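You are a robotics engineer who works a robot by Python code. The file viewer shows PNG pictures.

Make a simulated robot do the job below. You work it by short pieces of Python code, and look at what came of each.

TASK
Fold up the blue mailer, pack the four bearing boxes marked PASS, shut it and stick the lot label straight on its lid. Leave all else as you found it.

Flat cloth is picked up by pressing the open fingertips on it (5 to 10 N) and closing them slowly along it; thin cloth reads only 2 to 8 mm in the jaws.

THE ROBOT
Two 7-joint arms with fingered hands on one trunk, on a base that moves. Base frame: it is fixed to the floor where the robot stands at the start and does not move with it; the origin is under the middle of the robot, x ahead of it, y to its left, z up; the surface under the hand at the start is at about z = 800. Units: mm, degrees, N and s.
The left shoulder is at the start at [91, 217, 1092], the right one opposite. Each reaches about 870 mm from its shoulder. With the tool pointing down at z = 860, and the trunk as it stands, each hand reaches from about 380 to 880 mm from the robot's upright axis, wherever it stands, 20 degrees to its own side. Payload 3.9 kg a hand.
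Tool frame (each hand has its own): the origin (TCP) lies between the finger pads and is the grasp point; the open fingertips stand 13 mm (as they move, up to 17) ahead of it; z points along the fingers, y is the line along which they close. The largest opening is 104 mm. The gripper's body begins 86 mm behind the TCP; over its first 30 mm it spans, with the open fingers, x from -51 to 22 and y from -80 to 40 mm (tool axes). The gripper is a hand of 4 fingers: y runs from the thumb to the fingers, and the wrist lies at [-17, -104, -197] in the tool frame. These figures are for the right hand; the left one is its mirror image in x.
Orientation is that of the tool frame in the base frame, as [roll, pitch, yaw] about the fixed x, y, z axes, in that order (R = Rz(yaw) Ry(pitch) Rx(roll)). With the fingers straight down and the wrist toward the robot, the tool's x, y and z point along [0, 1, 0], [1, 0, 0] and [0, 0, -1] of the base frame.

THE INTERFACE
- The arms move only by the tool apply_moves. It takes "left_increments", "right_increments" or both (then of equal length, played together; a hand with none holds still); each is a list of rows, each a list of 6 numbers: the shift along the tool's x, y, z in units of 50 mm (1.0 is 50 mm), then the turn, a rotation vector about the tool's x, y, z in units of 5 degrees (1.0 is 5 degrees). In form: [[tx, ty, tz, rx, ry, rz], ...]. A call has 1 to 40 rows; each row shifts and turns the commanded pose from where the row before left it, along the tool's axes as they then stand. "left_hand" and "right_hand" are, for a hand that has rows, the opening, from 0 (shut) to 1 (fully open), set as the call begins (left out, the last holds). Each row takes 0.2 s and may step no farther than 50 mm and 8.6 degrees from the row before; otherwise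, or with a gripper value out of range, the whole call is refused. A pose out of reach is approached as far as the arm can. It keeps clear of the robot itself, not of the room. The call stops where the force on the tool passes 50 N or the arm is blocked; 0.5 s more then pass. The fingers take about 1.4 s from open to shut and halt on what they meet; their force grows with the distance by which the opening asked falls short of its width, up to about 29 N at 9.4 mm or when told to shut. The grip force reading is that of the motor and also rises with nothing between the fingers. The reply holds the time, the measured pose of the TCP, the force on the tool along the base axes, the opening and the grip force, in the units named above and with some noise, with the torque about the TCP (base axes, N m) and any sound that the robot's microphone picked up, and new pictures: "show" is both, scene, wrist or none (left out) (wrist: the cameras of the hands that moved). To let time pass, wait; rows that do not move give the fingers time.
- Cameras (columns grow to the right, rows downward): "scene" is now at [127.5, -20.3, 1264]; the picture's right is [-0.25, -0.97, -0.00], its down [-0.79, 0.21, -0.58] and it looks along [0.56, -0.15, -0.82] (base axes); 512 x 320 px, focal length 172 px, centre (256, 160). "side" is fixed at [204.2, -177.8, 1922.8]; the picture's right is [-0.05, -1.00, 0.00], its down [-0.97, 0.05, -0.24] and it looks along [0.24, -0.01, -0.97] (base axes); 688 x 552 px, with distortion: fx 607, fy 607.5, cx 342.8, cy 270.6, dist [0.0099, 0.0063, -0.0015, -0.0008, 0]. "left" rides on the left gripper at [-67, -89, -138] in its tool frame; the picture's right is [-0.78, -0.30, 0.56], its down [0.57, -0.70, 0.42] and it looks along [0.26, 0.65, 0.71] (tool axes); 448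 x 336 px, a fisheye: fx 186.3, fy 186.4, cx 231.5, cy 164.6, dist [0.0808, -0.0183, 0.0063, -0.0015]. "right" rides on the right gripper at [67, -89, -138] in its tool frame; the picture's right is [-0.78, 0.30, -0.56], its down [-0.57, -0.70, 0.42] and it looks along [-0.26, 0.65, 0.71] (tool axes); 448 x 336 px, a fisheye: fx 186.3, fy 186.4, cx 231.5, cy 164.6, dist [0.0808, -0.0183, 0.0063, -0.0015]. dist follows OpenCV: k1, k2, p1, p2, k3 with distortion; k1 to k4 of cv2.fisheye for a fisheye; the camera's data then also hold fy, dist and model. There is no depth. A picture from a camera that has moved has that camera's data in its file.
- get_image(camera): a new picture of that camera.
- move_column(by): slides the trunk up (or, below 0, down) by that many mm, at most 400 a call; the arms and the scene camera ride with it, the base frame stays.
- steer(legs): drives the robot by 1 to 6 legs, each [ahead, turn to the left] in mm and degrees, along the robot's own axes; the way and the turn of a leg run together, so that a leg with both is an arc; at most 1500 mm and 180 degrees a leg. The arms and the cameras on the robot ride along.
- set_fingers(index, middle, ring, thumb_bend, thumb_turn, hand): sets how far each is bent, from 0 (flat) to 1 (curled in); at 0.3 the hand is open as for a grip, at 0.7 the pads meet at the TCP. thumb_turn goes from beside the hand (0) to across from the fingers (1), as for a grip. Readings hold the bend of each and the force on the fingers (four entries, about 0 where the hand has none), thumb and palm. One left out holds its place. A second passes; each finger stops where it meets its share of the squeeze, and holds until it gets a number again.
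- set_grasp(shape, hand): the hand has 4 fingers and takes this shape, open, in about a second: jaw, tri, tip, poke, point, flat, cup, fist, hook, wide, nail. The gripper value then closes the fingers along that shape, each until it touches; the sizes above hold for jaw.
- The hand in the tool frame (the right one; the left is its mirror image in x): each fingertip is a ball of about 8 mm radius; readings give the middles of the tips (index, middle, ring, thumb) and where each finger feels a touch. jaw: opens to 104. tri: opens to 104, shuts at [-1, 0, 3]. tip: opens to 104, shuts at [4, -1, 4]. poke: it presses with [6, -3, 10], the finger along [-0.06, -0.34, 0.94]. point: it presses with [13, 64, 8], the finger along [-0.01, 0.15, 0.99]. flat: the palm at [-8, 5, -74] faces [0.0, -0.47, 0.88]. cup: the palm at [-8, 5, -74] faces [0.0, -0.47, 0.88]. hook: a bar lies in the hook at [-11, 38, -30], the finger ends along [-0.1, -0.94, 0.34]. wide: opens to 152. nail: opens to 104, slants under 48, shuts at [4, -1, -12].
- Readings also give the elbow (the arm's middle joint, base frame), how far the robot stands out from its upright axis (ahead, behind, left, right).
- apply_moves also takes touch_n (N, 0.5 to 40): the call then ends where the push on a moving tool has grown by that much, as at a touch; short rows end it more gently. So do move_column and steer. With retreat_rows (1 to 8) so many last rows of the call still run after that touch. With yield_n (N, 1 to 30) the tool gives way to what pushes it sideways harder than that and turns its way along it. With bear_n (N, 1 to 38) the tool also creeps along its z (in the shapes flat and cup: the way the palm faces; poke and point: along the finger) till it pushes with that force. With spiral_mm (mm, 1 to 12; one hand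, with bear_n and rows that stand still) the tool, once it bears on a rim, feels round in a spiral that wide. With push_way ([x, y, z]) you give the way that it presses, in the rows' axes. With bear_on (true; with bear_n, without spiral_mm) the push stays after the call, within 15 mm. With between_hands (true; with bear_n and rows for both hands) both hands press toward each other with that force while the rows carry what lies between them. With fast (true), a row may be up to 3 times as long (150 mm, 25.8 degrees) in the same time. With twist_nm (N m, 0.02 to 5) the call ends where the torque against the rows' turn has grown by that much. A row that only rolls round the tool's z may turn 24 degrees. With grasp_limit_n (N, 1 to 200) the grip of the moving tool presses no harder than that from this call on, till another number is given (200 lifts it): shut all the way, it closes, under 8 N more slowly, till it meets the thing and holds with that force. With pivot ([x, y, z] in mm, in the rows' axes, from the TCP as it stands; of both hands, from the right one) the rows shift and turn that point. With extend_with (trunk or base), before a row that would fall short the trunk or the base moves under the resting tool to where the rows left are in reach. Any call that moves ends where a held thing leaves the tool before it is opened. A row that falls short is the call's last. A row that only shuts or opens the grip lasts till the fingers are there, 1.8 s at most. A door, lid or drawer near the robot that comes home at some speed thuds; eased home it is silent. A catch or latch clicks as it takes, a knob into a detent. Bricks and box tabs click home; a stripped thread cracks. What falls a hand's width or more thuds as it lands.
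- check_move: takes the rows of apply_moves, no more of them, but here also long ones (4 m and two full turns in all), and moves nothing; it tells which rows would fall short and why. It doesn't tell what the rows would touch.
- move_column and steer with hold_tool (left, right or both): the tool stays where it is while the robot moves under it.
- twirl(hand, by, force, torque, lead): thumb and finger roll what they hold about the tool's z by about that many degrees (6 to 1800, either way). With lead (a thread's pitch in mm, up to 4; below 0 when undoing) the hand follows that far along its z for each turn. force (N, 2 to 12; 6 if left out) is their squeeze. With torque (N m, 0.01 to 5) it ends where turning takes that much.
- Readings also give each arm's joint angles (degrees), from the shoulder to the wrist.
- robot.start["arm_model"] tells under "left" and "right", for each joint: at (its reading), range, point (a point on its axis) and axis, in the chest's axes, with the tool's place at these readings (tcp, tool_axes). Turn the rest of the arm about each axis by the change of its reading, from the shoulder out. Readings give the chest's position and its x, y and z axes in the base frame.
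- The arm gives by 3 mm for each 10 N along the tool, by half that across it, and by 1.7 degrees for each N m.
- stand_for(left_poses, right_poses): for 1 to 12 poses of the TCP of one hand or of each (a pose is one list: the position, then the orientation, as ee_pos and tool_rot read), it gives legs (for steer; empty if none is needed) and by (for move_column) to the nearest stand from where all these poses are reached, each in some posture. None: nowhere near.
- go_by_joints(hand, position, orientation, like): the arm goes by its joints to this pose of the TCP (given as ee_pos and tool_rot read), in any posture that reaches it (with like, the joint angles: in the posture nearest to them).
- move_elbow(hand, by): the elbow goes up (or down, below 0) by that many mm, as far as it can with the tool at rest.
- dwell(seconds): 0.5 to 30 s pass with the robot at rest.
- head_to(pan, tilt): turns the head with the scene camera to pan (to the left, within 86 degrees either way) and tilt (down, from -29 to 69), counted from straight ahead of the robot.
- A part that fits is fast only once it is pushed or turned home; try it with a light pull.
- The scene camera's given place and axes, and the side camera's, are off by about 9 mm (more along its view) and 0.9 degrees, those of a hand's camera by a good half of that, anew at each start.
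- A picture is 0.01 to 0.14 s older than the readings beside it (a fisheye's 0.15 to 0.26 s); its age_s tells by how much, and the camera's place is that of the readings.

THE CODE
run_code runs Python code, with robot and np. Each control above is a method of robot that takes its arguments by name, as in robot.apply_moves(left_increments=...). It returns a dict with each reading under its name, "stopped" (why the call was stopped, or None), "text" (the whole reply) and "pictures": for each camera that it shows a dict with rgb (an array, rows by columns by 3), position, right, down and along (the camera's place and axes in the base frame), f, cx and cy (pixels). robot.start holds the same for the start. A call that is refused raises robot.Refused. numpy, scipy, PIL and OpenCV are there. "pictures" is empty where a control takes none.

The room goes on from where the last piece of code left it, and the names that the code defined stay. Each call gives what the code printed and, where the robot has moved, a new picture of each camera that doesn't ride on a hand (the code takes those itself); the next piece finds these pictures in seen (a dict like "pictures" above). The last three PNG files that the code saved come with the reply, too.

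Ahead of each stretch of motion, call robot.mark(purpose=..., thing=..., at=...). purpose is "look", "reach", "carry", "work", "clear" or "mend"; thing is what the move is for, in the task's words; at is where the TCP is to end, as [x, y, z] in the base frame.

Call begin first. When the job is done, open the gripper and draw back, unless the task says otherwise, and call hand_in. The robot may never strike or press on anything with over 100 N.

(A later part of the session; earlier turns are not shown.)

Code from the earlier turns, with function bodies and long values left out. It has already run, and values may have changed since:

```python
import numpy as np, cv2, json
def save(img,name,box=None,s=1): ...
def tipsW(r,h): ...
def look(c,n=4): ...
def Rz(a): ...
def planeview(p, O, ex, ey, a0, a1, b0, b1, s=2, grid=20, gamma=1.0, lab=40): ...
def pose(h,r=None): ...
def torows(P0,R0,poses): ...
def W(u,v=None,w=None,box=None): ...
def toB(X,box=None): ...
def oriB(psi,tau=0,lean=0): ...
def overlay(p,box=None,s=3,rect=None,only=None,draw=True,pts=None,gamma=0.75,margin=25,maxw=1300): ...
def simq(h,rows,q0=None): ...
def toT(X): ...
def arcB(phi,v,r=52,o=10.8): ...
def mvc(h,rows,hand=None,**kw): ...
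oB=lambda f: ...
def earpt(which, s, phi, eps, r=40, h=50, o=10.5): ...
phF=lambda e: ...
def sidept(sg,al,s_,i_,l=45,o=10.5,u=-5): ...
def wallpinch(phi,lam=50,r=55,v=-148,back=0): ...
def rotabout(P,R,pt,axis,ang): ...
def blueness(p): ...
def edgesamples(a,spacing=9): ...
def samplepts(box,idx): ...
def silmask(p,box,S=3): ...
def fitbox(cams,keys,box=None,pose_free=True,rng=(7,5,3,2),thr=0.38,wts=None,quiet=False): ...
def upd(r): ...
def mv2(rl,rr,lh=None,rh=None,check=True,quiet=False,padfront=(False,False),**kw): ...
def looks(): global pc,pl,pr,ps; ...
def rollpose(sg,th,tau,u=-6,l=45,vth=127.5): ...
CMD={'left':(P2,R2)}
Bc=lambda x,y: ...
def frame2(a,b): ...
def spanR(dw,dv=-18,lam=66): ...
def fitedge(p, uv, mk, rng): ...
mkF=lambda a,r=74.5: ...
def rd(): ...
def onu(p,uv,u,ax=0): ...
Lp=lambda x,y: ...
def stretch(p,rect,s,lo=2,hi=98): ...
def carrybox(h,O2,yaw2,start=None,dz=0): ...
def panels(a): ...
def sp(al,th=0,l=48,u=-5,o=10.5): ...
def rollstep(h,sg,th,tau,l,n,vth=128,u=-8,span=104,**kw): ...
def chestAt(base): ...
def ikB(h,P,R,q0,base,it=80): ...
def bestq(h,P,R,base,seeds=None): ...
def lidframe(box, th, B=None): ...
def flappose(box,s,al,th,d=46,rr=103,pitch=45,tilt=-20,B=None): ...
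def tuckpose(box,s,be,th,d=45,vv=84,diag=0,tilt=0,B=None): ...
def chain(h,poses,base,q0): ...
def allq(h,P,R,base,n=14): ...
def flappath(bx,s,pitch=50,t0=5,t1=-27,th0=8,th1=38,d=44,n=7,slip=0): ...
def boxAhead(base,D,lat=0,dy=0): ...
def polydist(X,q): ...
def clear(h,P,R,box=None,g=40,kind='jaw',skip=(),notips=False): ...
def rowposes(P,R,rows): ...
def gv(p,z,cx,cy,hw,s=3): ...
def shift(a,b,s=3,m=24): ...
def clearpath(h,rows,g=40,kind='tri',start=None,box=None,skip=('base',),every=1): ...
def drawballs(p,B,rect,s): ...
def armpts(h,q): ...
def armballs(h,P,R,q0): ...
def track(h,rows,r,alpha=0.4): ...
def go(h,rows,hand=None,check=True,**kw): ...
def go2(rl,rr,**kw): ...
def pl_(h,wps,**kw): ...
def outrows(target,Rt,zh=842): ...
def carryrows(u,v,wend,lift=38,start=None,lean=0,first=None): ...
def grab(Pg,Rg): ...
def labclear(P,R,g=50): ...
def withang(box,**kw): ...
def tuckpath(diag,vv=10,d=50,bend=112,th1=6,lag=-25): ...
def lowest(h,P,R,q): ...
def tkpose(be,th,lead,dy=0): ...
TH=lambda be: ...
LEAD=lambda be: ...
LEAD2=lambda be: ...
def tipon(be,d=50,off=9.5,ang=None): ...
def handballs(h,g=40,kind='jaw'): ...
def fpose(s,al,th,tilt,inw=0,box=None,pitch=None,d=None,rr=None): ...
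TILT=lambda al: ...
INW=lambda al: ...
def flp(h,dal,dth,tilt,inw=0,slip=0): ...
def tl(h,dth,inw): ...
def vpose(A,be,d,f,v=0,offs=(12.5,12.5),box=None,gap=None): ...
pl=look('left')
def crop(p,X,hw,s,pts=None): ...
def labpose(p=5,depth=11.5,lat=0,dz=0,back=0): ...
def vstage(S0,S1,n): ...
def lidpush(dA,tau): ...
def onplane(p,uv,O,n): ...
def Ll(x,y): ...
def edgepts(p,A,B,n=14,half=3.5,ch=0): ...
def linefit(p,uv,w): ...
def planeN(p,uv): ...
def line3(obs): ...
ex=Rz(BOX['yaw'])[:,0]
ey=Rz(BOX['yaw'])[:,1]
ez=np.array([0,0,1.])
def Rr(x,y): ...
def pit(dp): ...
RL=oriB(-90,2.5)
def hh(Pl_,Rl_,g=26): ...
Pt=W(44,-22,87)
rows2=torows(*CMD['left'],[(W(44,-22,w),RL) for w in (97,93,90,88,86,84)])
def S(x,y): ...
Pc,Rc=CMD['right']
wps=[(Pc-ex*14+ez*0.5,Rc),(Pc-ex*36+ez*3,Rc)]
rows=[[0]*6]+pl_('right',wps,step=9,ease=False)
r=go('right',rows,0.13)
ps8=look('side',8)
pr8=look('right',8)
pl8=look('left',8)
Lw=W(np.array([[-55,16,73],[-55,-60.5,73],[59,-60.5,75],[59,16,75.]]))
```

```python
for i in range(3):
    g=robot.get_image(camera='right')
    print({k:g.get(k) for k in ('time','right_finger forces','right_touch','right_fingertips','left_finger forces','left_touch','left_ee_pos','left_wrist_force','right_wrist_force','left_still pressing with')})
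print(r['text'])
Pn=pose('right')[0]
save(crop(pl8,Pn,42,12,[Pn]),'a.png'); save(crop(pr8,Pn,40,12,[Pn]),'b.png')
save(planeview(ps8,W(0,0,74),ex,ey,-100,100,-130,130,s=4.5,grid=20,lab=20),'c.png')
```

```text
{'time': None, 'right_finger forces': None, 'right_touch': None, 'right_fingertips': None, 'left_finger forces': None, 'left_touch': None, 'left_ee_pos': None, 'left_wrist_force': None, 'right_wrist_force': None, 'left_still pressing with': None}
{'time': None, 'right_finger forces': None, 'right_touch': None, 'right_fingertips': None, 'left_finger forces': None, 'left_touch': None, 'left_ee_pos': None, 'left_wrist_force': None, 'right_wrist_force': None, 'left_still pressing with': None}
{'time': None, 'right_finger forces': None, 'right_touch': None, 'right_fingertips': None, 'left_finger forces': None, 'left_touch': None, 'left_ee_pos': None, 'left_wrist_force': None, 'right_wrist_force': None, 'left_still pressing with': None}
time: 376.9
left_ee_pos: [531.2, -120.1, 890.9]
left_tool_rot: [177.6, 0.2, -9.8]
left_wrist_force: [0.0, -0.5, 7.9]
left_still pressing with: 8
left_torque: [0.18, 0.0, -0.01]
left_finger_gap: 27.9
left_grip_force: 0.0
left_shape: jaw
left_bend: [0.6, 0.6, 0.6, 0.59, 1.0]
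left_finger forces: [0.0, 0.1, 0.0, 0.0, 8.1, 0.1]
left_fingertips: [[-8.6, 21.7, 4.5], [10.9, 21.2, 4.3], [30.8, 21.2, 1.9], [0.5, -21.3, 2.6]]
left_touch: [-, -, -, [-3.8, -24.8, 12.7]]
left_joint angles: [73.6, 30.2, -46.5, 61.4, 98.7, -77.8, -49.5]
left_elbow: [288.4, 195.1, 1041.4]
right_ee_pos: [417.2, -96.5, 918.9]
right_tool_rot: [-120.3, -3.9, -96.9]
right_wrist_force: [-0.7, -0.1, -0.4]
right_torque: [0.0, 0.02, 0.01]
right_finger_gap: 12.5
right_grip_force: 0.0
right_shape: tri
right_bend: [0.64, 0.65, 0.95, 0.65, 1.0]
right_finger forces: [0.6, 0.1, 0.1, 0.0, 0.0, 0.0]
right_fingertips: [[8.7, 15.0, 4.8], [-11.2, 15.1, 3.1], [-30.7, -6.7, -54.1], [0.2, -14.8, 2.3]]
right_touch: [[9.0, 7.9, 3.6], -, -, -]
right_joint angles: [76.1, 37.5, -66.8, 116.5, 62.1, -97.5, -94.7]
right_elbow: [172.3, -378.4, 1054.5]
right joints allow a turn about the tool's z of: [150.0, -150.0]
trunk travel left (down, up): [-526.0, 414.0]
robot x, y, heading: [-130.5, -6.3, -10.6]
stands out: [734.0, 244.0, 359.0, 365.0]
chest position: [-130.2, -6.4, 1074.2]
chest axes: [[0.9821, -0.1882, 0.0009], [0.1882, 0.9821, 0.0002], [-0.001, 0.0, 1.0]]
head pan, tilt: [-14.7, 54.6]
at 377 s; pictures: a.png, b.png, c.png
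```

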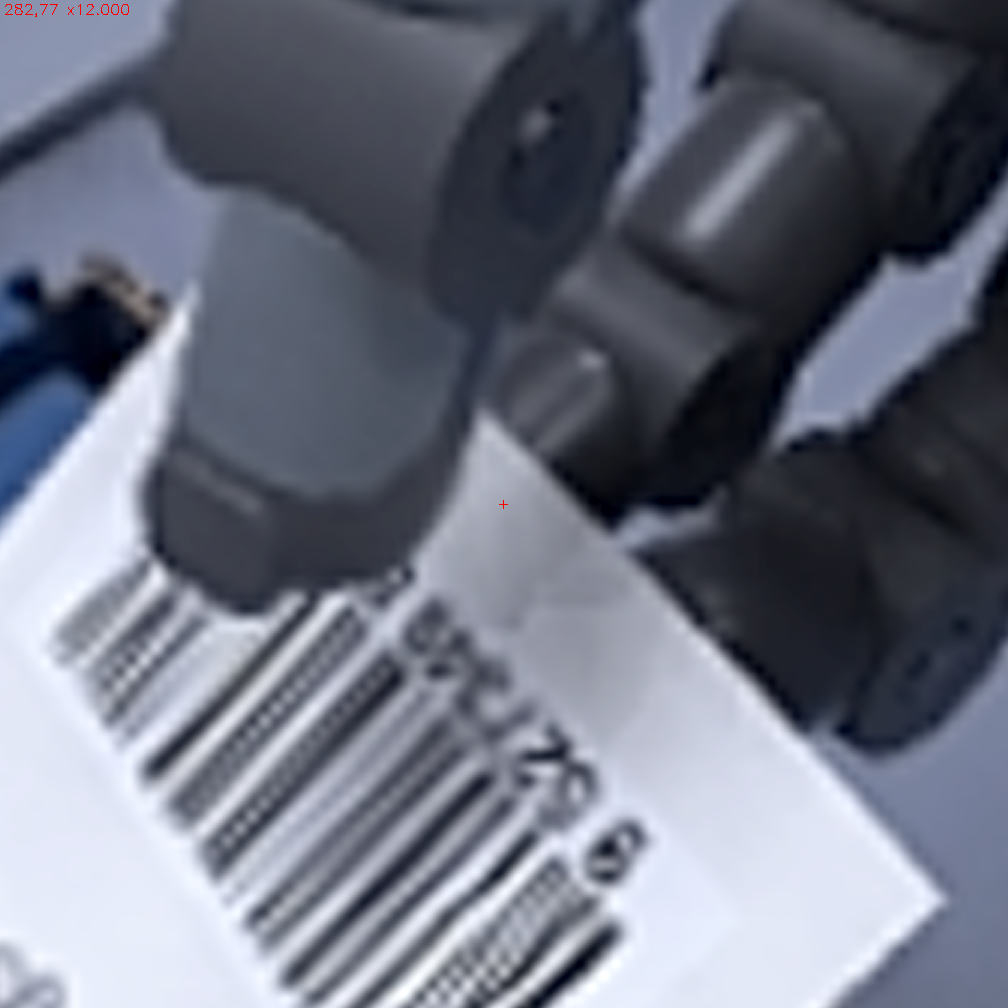

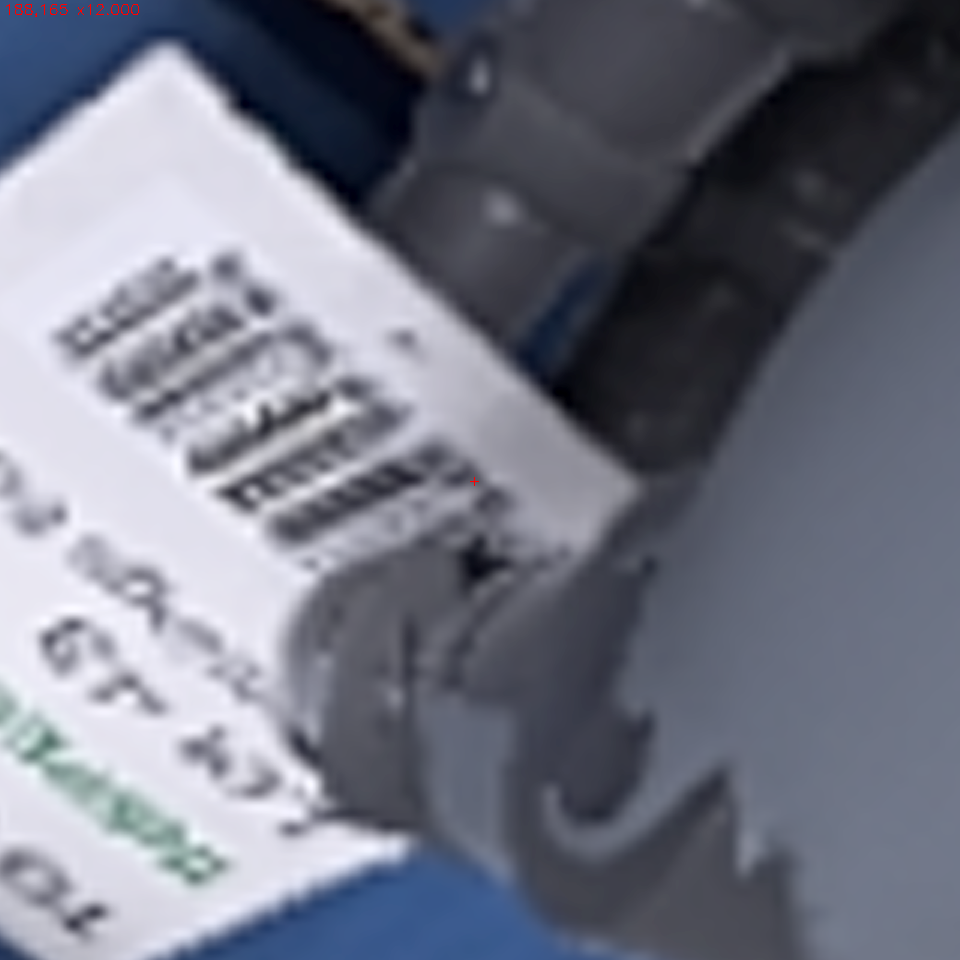

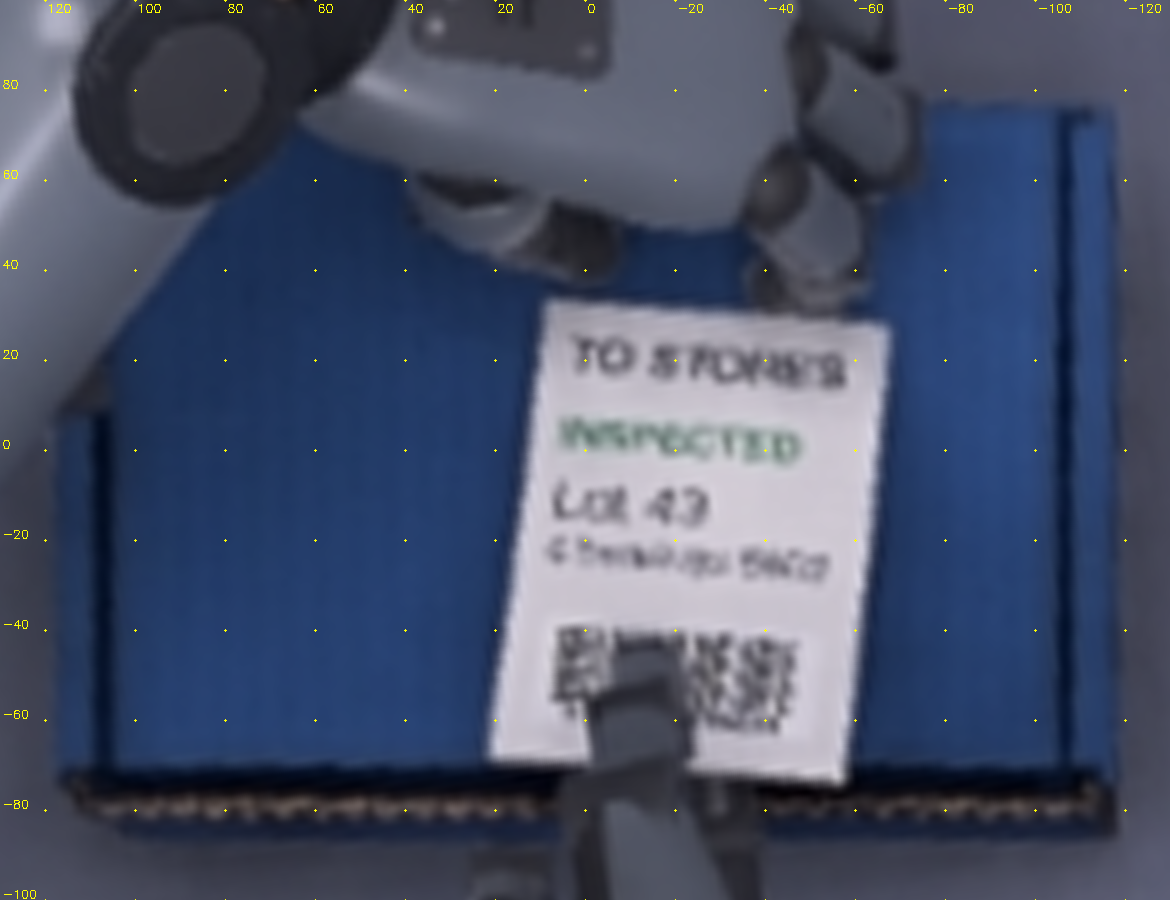

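```python
for i in range(2):
    g=upd(robot.dwell(seconds=0.5))
    print({k:g.get(k) for k in ('time','right_finger forces','right_touch','right_fingertips','right_ee_pos','left_finger forces','left_touch','left_ee_pos','left_mean force','right_mean force','left_still pressing with')})
pl8=look('left',8); pr8=look('right',8)
save(planeview(pl8,W(0,14,0),ez,ex,60,150,-110,60,s=7,grid=10,lab=20),'a.png')
save(planeview(pr8,W(0,-62,0),ez,ex,60,150,-110,60,s=7,grid=10,lab=20),'b.png')
```

```text
{'time': 377.4, 'right_finger forces': [0.6, 0.0, 0.1, 0.0, 0.0, 0.0], 'right_touch': [[9.1, 8.2, 1.9], None, None, None], 'right_fingertips': [[7.8, 15.1, 3.1], [-11.2, 15.1, 3.1], [-30.7, -6.7, -54.1], [0.2, -14.8, 2.3]], 'right_ee_pos': [417.2, -96.5, 918.9], 'left_finger forces': [0.1, 0.0, 0.1, 0.0, 8.3, 0.0], 'left_touch': [None, None, None, [-3.6, -26.3, 12.7]], 'left_ee_pos': [531.2, -120.3, 891.1], 'left_mean force': [-0.12, -1.05, 8.4], 'right_mean force': [0.21, -0.23, -0.08], 'left_still pressing with': 8}
{'time': 377.9, 'right_finger forces': [0.5, 0.0, 0.1, 0.0, 0.0, 0.1], 'right_touch': [[9.3, 8.1, 3.8], None, None, None], 'right_fingertips': [[7.3, 14.4, 4.1], [-11.2, 15.1, 3.1], [-30.7, -6.7, -54.1], [0.2, -14.8, 2.3]], 'right_ee_pos': [417.2, -96.6, 918.9], 'left_finger forces': [0.1, 0.1, 0.0, 0.0, 8.3, 0.0], 'left_touch': [None, None, None, [-3.5, -25.8, 13.4]], 'left_ee_pos': [531.2, -120.4, 891.1], 'left_mean force': [-0.09, -1.15, 8.34], 'right_mean force': [0.31, 0.04, 0.05], 'left_still pressing with': 8}
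at 378 s; pictures: scene, side, a.png, b.png
```

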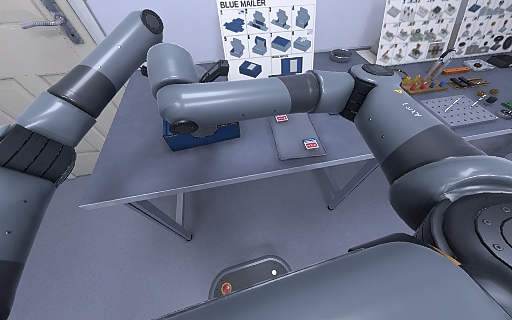

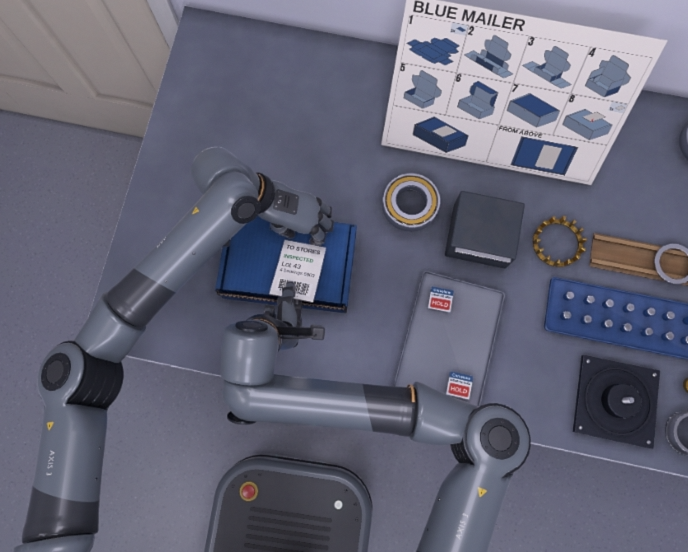

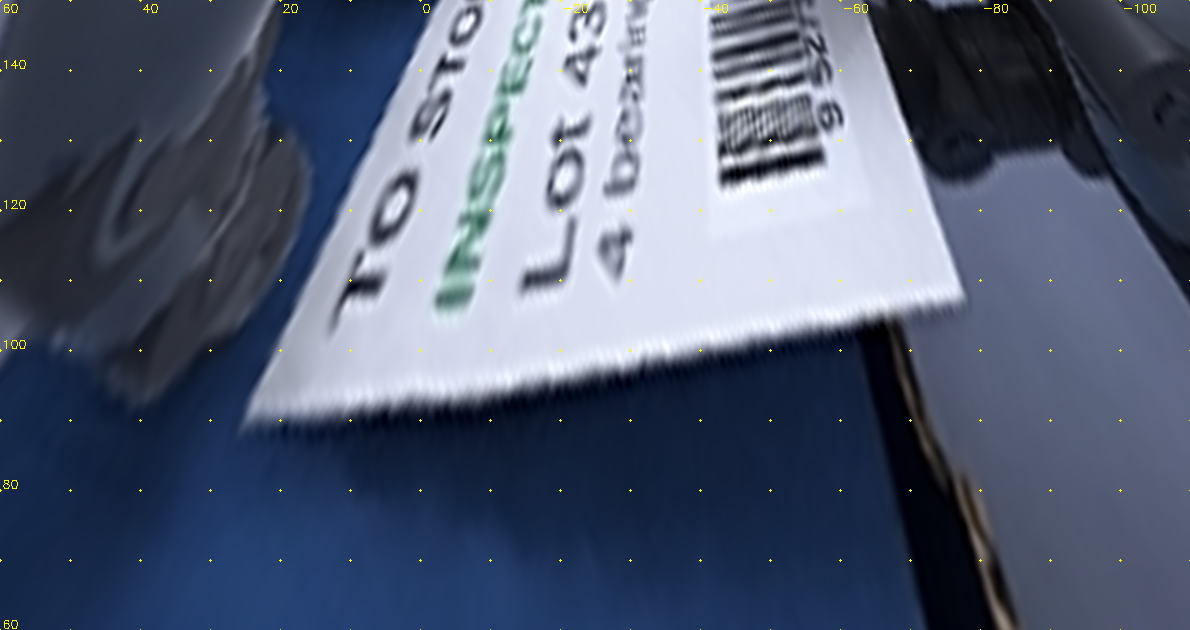

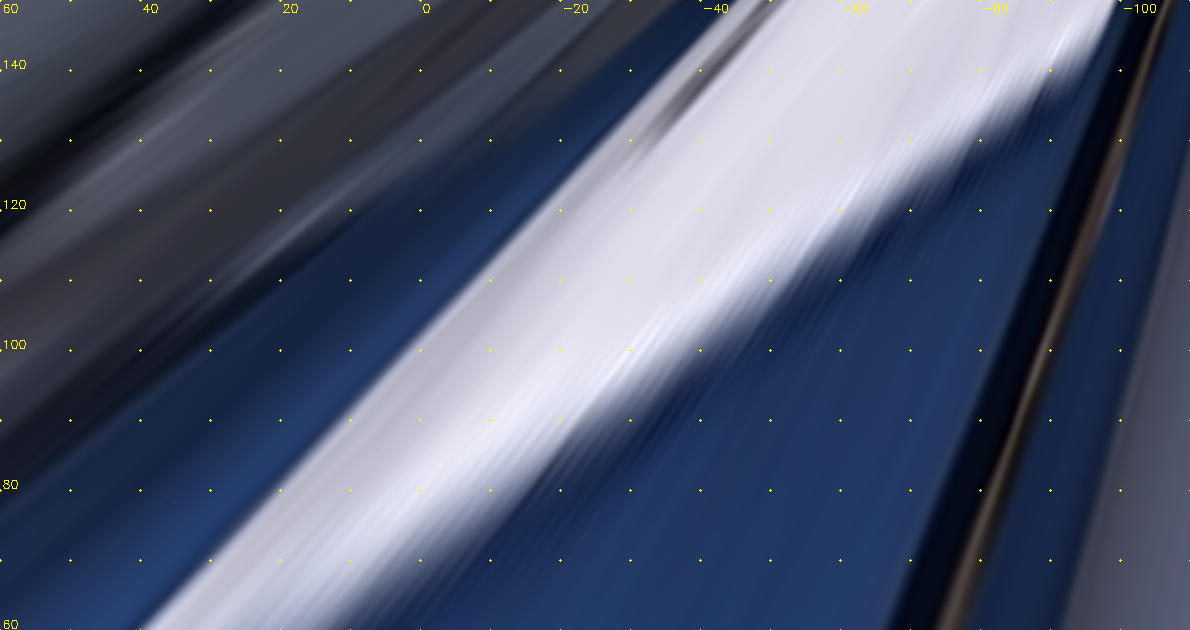

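```python
CMD['left']=pose('left')
RL2=oriB(-90,-3,2.5)
Pl0,Rl0=CMD['left']
wps=[(Pl0+ez*24,Rl0),(W(42,72,126),RL2)]
rl=pl_('left',wps,step=22,blend=14)
print(len(rl),simq('left',rl),[toB(p).round().tolist() for p,_ in rowposes(Pl0,Rl0,rl)])
robot.mark(purpose='mend',thing='lot label',at=[float(x) for x in wps[-1][0].round()])
r=go('left',rl,1.0)
print(toB(tipsW(r,'left')).round(1), r['right_finger forces'])
r=go('right',[[0]*6],0.0,check=False,grasp_limit_n=8)
print(r['right_fingertips'])
looks(); ps8=look('side',8); pr8=look('right',8); pl8=look('left',8)
save(crop(pr8,W(-20,-25,90),80,6,Lw),'a.png'); save(crop(pl8,W(-20,-25,90),110,4.5,Lw),'b.png'); save(planeview(ps8,W(0,0,74),ex,ey,-100,100,-130,130,s=4.5,grid=20,lab=20),'c.png')
```

```text
8 ([(37, 0), (36, 0), (35, 0), (34, 0), (34, 0), (34, 0), (33, 0), (33, 0)], array([ 75.,  44., -50.,  69., 103., -82., -51.])) [[44.0, -24.0, 95.0], [44.0, -21.0, 109.0], [43.0, -4.0, 116.0], [43.0, 14.0, 118.0], [43.0, 33.0, 121.0], [42.0, 51.0, 123.0], [42.0, 65.0, 125.0], [42.0, 72.0, 126.0]]
t=380.0 stopped=None
left pos [546.5, -22.0, 921.9] rot [-177.2, -2.7, -10.0] F [-0.4, 0.0, -0.7] T [-0.01, -0.04, 0.01] gap 96.8 grip 0.1 ff [0.0, 0.1, 0.0, 0.0, 0.1, 0.0] q [71, 42, -43, 70, 98, -84, -51]
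right_touch: [[9.1, 8.4, 4.0], None, None, None]
left joints allow a turn about the tool's z of: [30.0, -100.0]
[[ 30.4  17.9 112.6]
 [ 52.7  16.1 113. ]
 [ 76.9  15.6 117.3]
 [ 41.6 135.1 121.4]] [0.5, 0.0, 0.1, 0.0, 0.0, 0.1]
t=382.3 stopped=None
right pos [417.2, -97.9, 920.0] rot [-120.3, -3.9, -96.9] F [-0.5, -0.7, -0.6] T [0.02, 0.01, -0.01] gap 2.8 grip 7.1 ff [1.6, 1.7, 0.1, 0.1, 3.8, 0.0] q [76, 38, -67, 117, 62, -98, -95]
left_mean force: [-0.06, -0.03, 0.07]
right_mean force: [-0.01, -0.01, 0.0]
right_touch: [[9.8, 6.4, 2.5], [-9.3, 0.1, 3.3], None, [-1.8, 3.4, 2.8]]
right joints allow a turn about the tool's z of: [150.0, -150.0]
[[7.9, 12.0, 3.0], [-10.9, 5.9, 2.6], [-30.0, -4.4, -63.8], [0.1, -4.1, 1.8]]
at 387 s; pictures: scene, side, a.png, b.png, c.png
```

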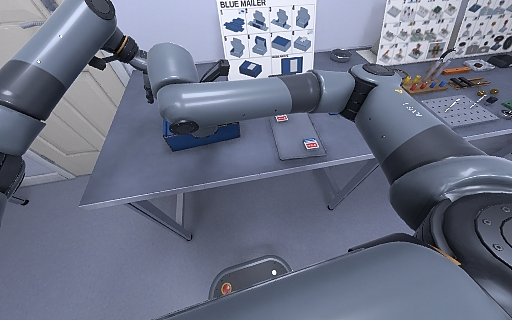

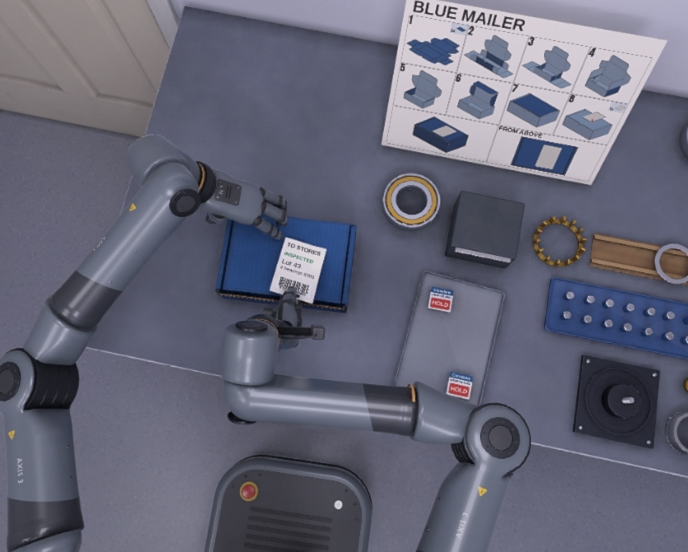

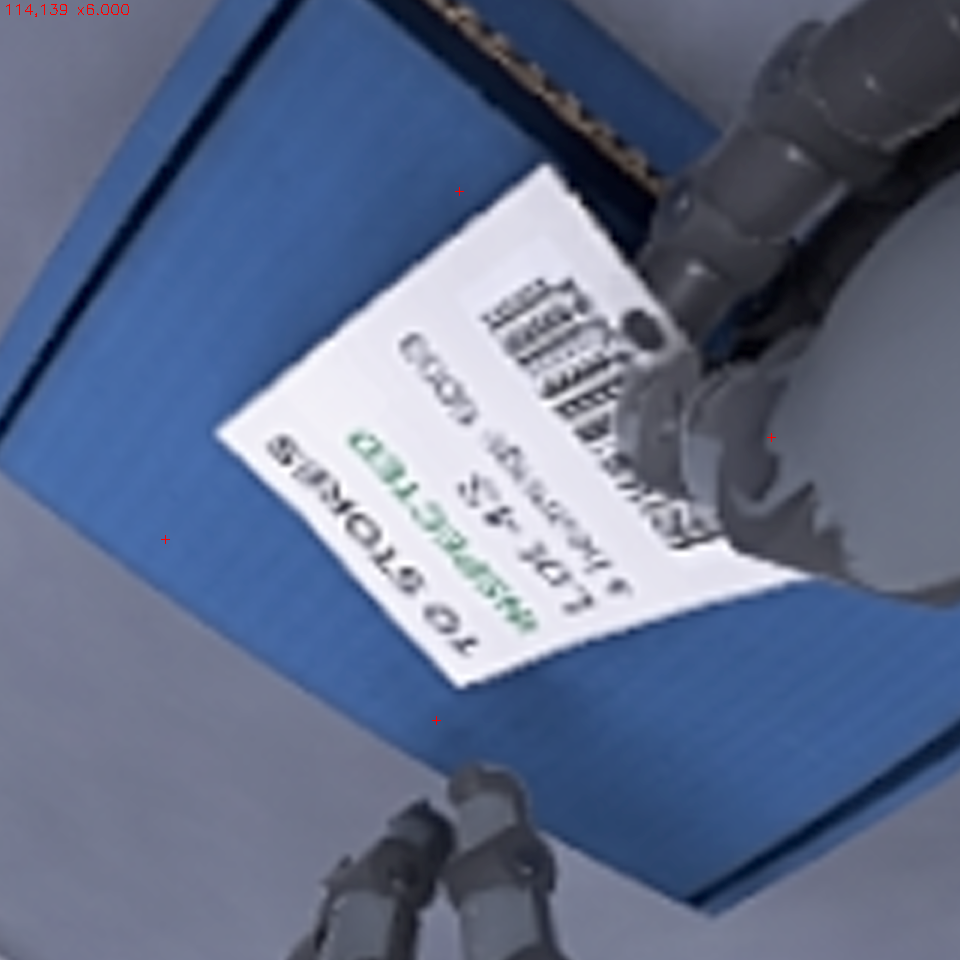

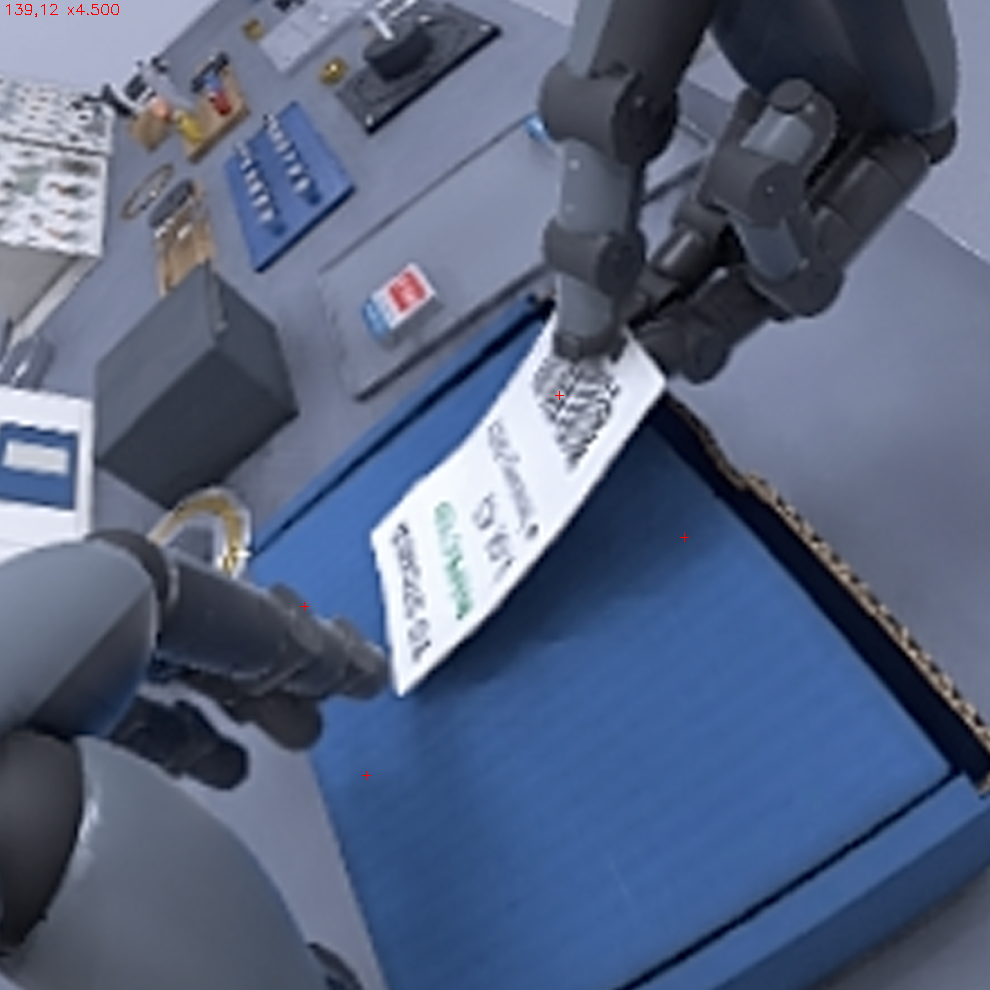

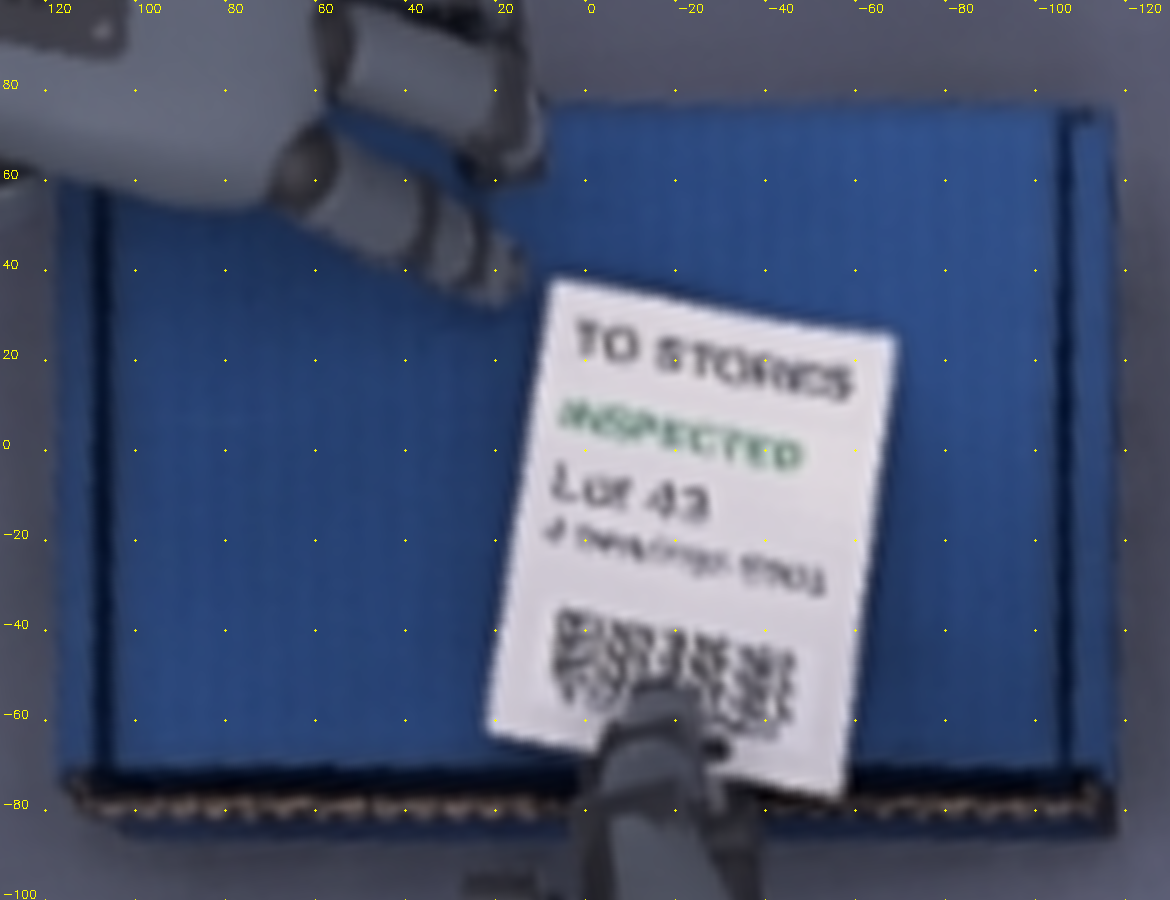

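```python
r=go('right',[[0]*6],0.0,check=False,grasp_limit_n=14)
print(r['right_fingertips'])
ps8=look('side',4); pr8=look('right',4); pl8=look('left',4)
save(crop(pr8,W(-20,-25,90),80,6,Lw),'a.png'); save(crop(pl8,W(-20,-25,90),110,4.5,Lw),'b.png'); save(planeview(ps8,W(0,0,74),ex,ey,-100,100,-130,130,s=4.5,grid=20,lab=20),'c.png')
```

```text
t=389.7 stopped=None
right pos [417.2, -97.8, 919.9] rot [-120.3, -3.9, -96.9] F [0.5, -0.1, -0.1] T [0.01, 0.01, 0.0] gap 0.8 grip 13.9 ff [4.9, 6.4, 0.1, 0.0, 12.1, 0.0] q [76, 38, -67, 117, 62, -98, -95]
left_mean force: [0.01, 0.05, -0.32]
right_mean force: [-0.12, 0.26, 0.08]
right_touch: [[10.5, 8.0, 3.0], [-10.2, 0.1, 2.2], None, [-1.9, 2.3, 3.6]]
right joints allow a turn about the tool's z of: [150.0, -150.0]
[[7.9, 12.0, 3.0], [-10.5, 4.7, 2.7], [-30.2, -4.9, -65.4], [-0.3, -2.7, 1.2]]
at 391 s; pictures: scene, side, a.png, b.png, c.png
```

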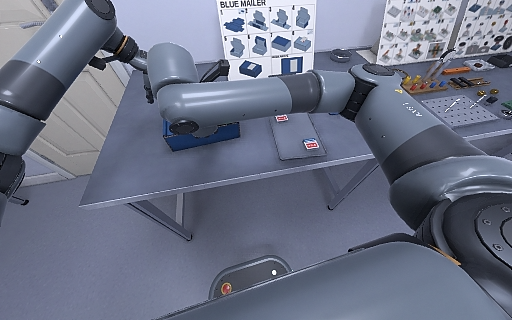

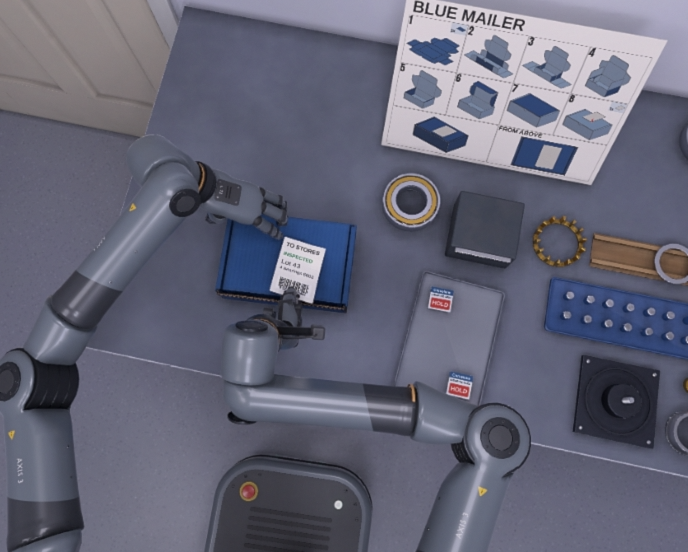

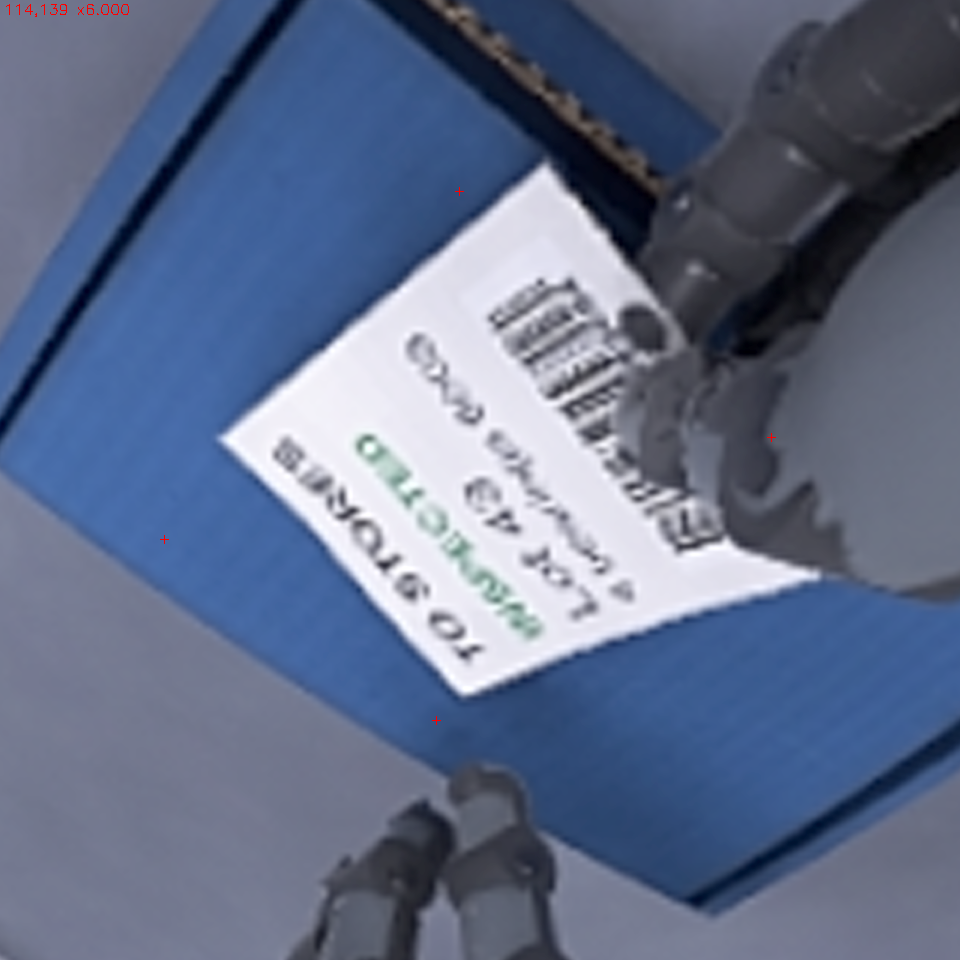

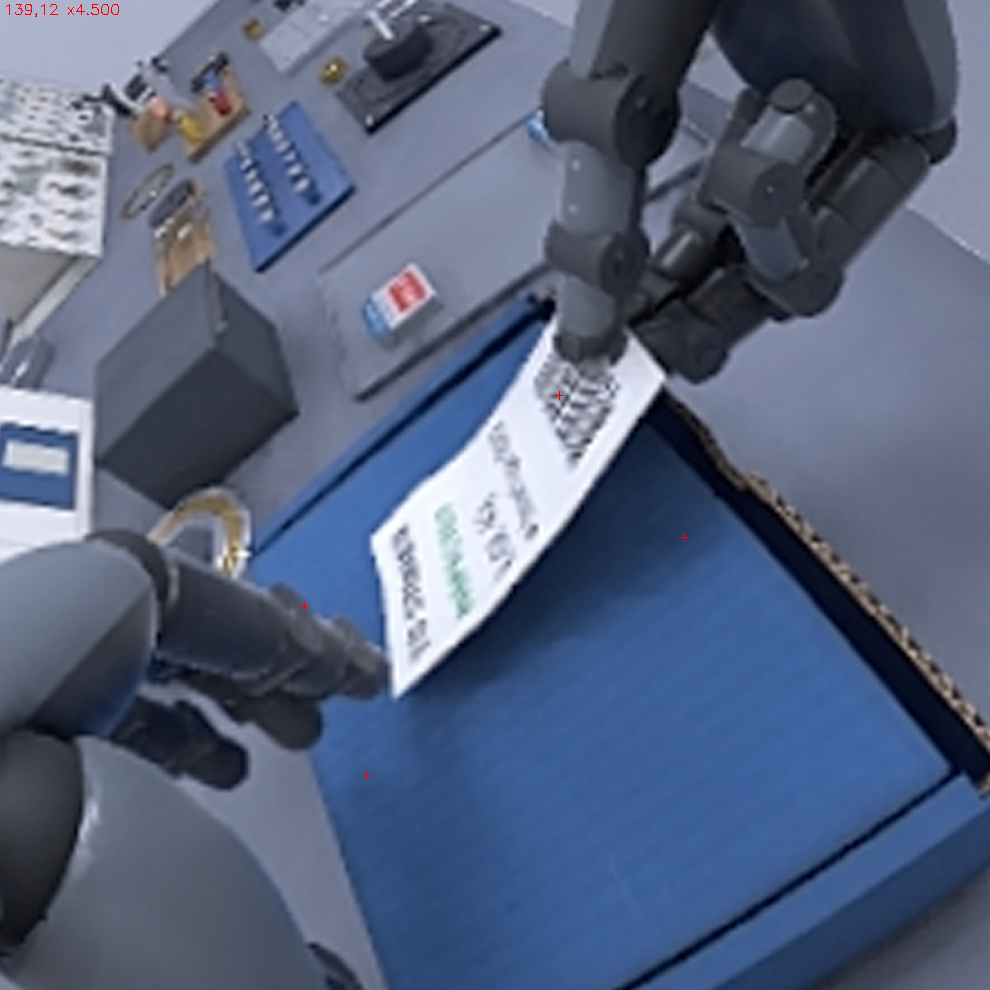

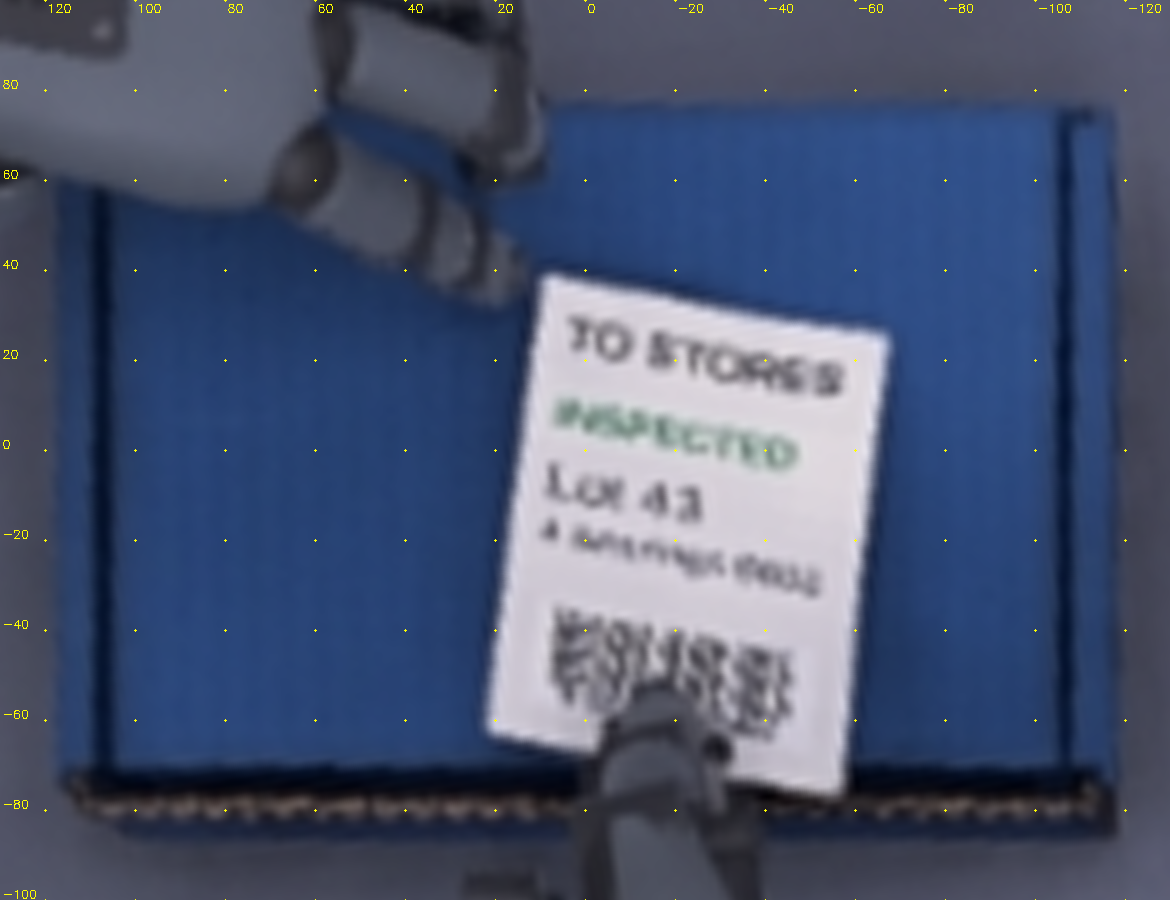

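```python
save(overlay(ps8,rect=(262,228,342,312),s=12,draw=False),'a.png')
save(overlay(pr8,rect=(140,155,260,265),s=9,draw=False),'b.png')
save(overlay(pl8,rect=(205,70,305,175),s=9,draw=False),'c.png')
```

```text
at 391 s; pictures: a.png, b.png, c.png
```

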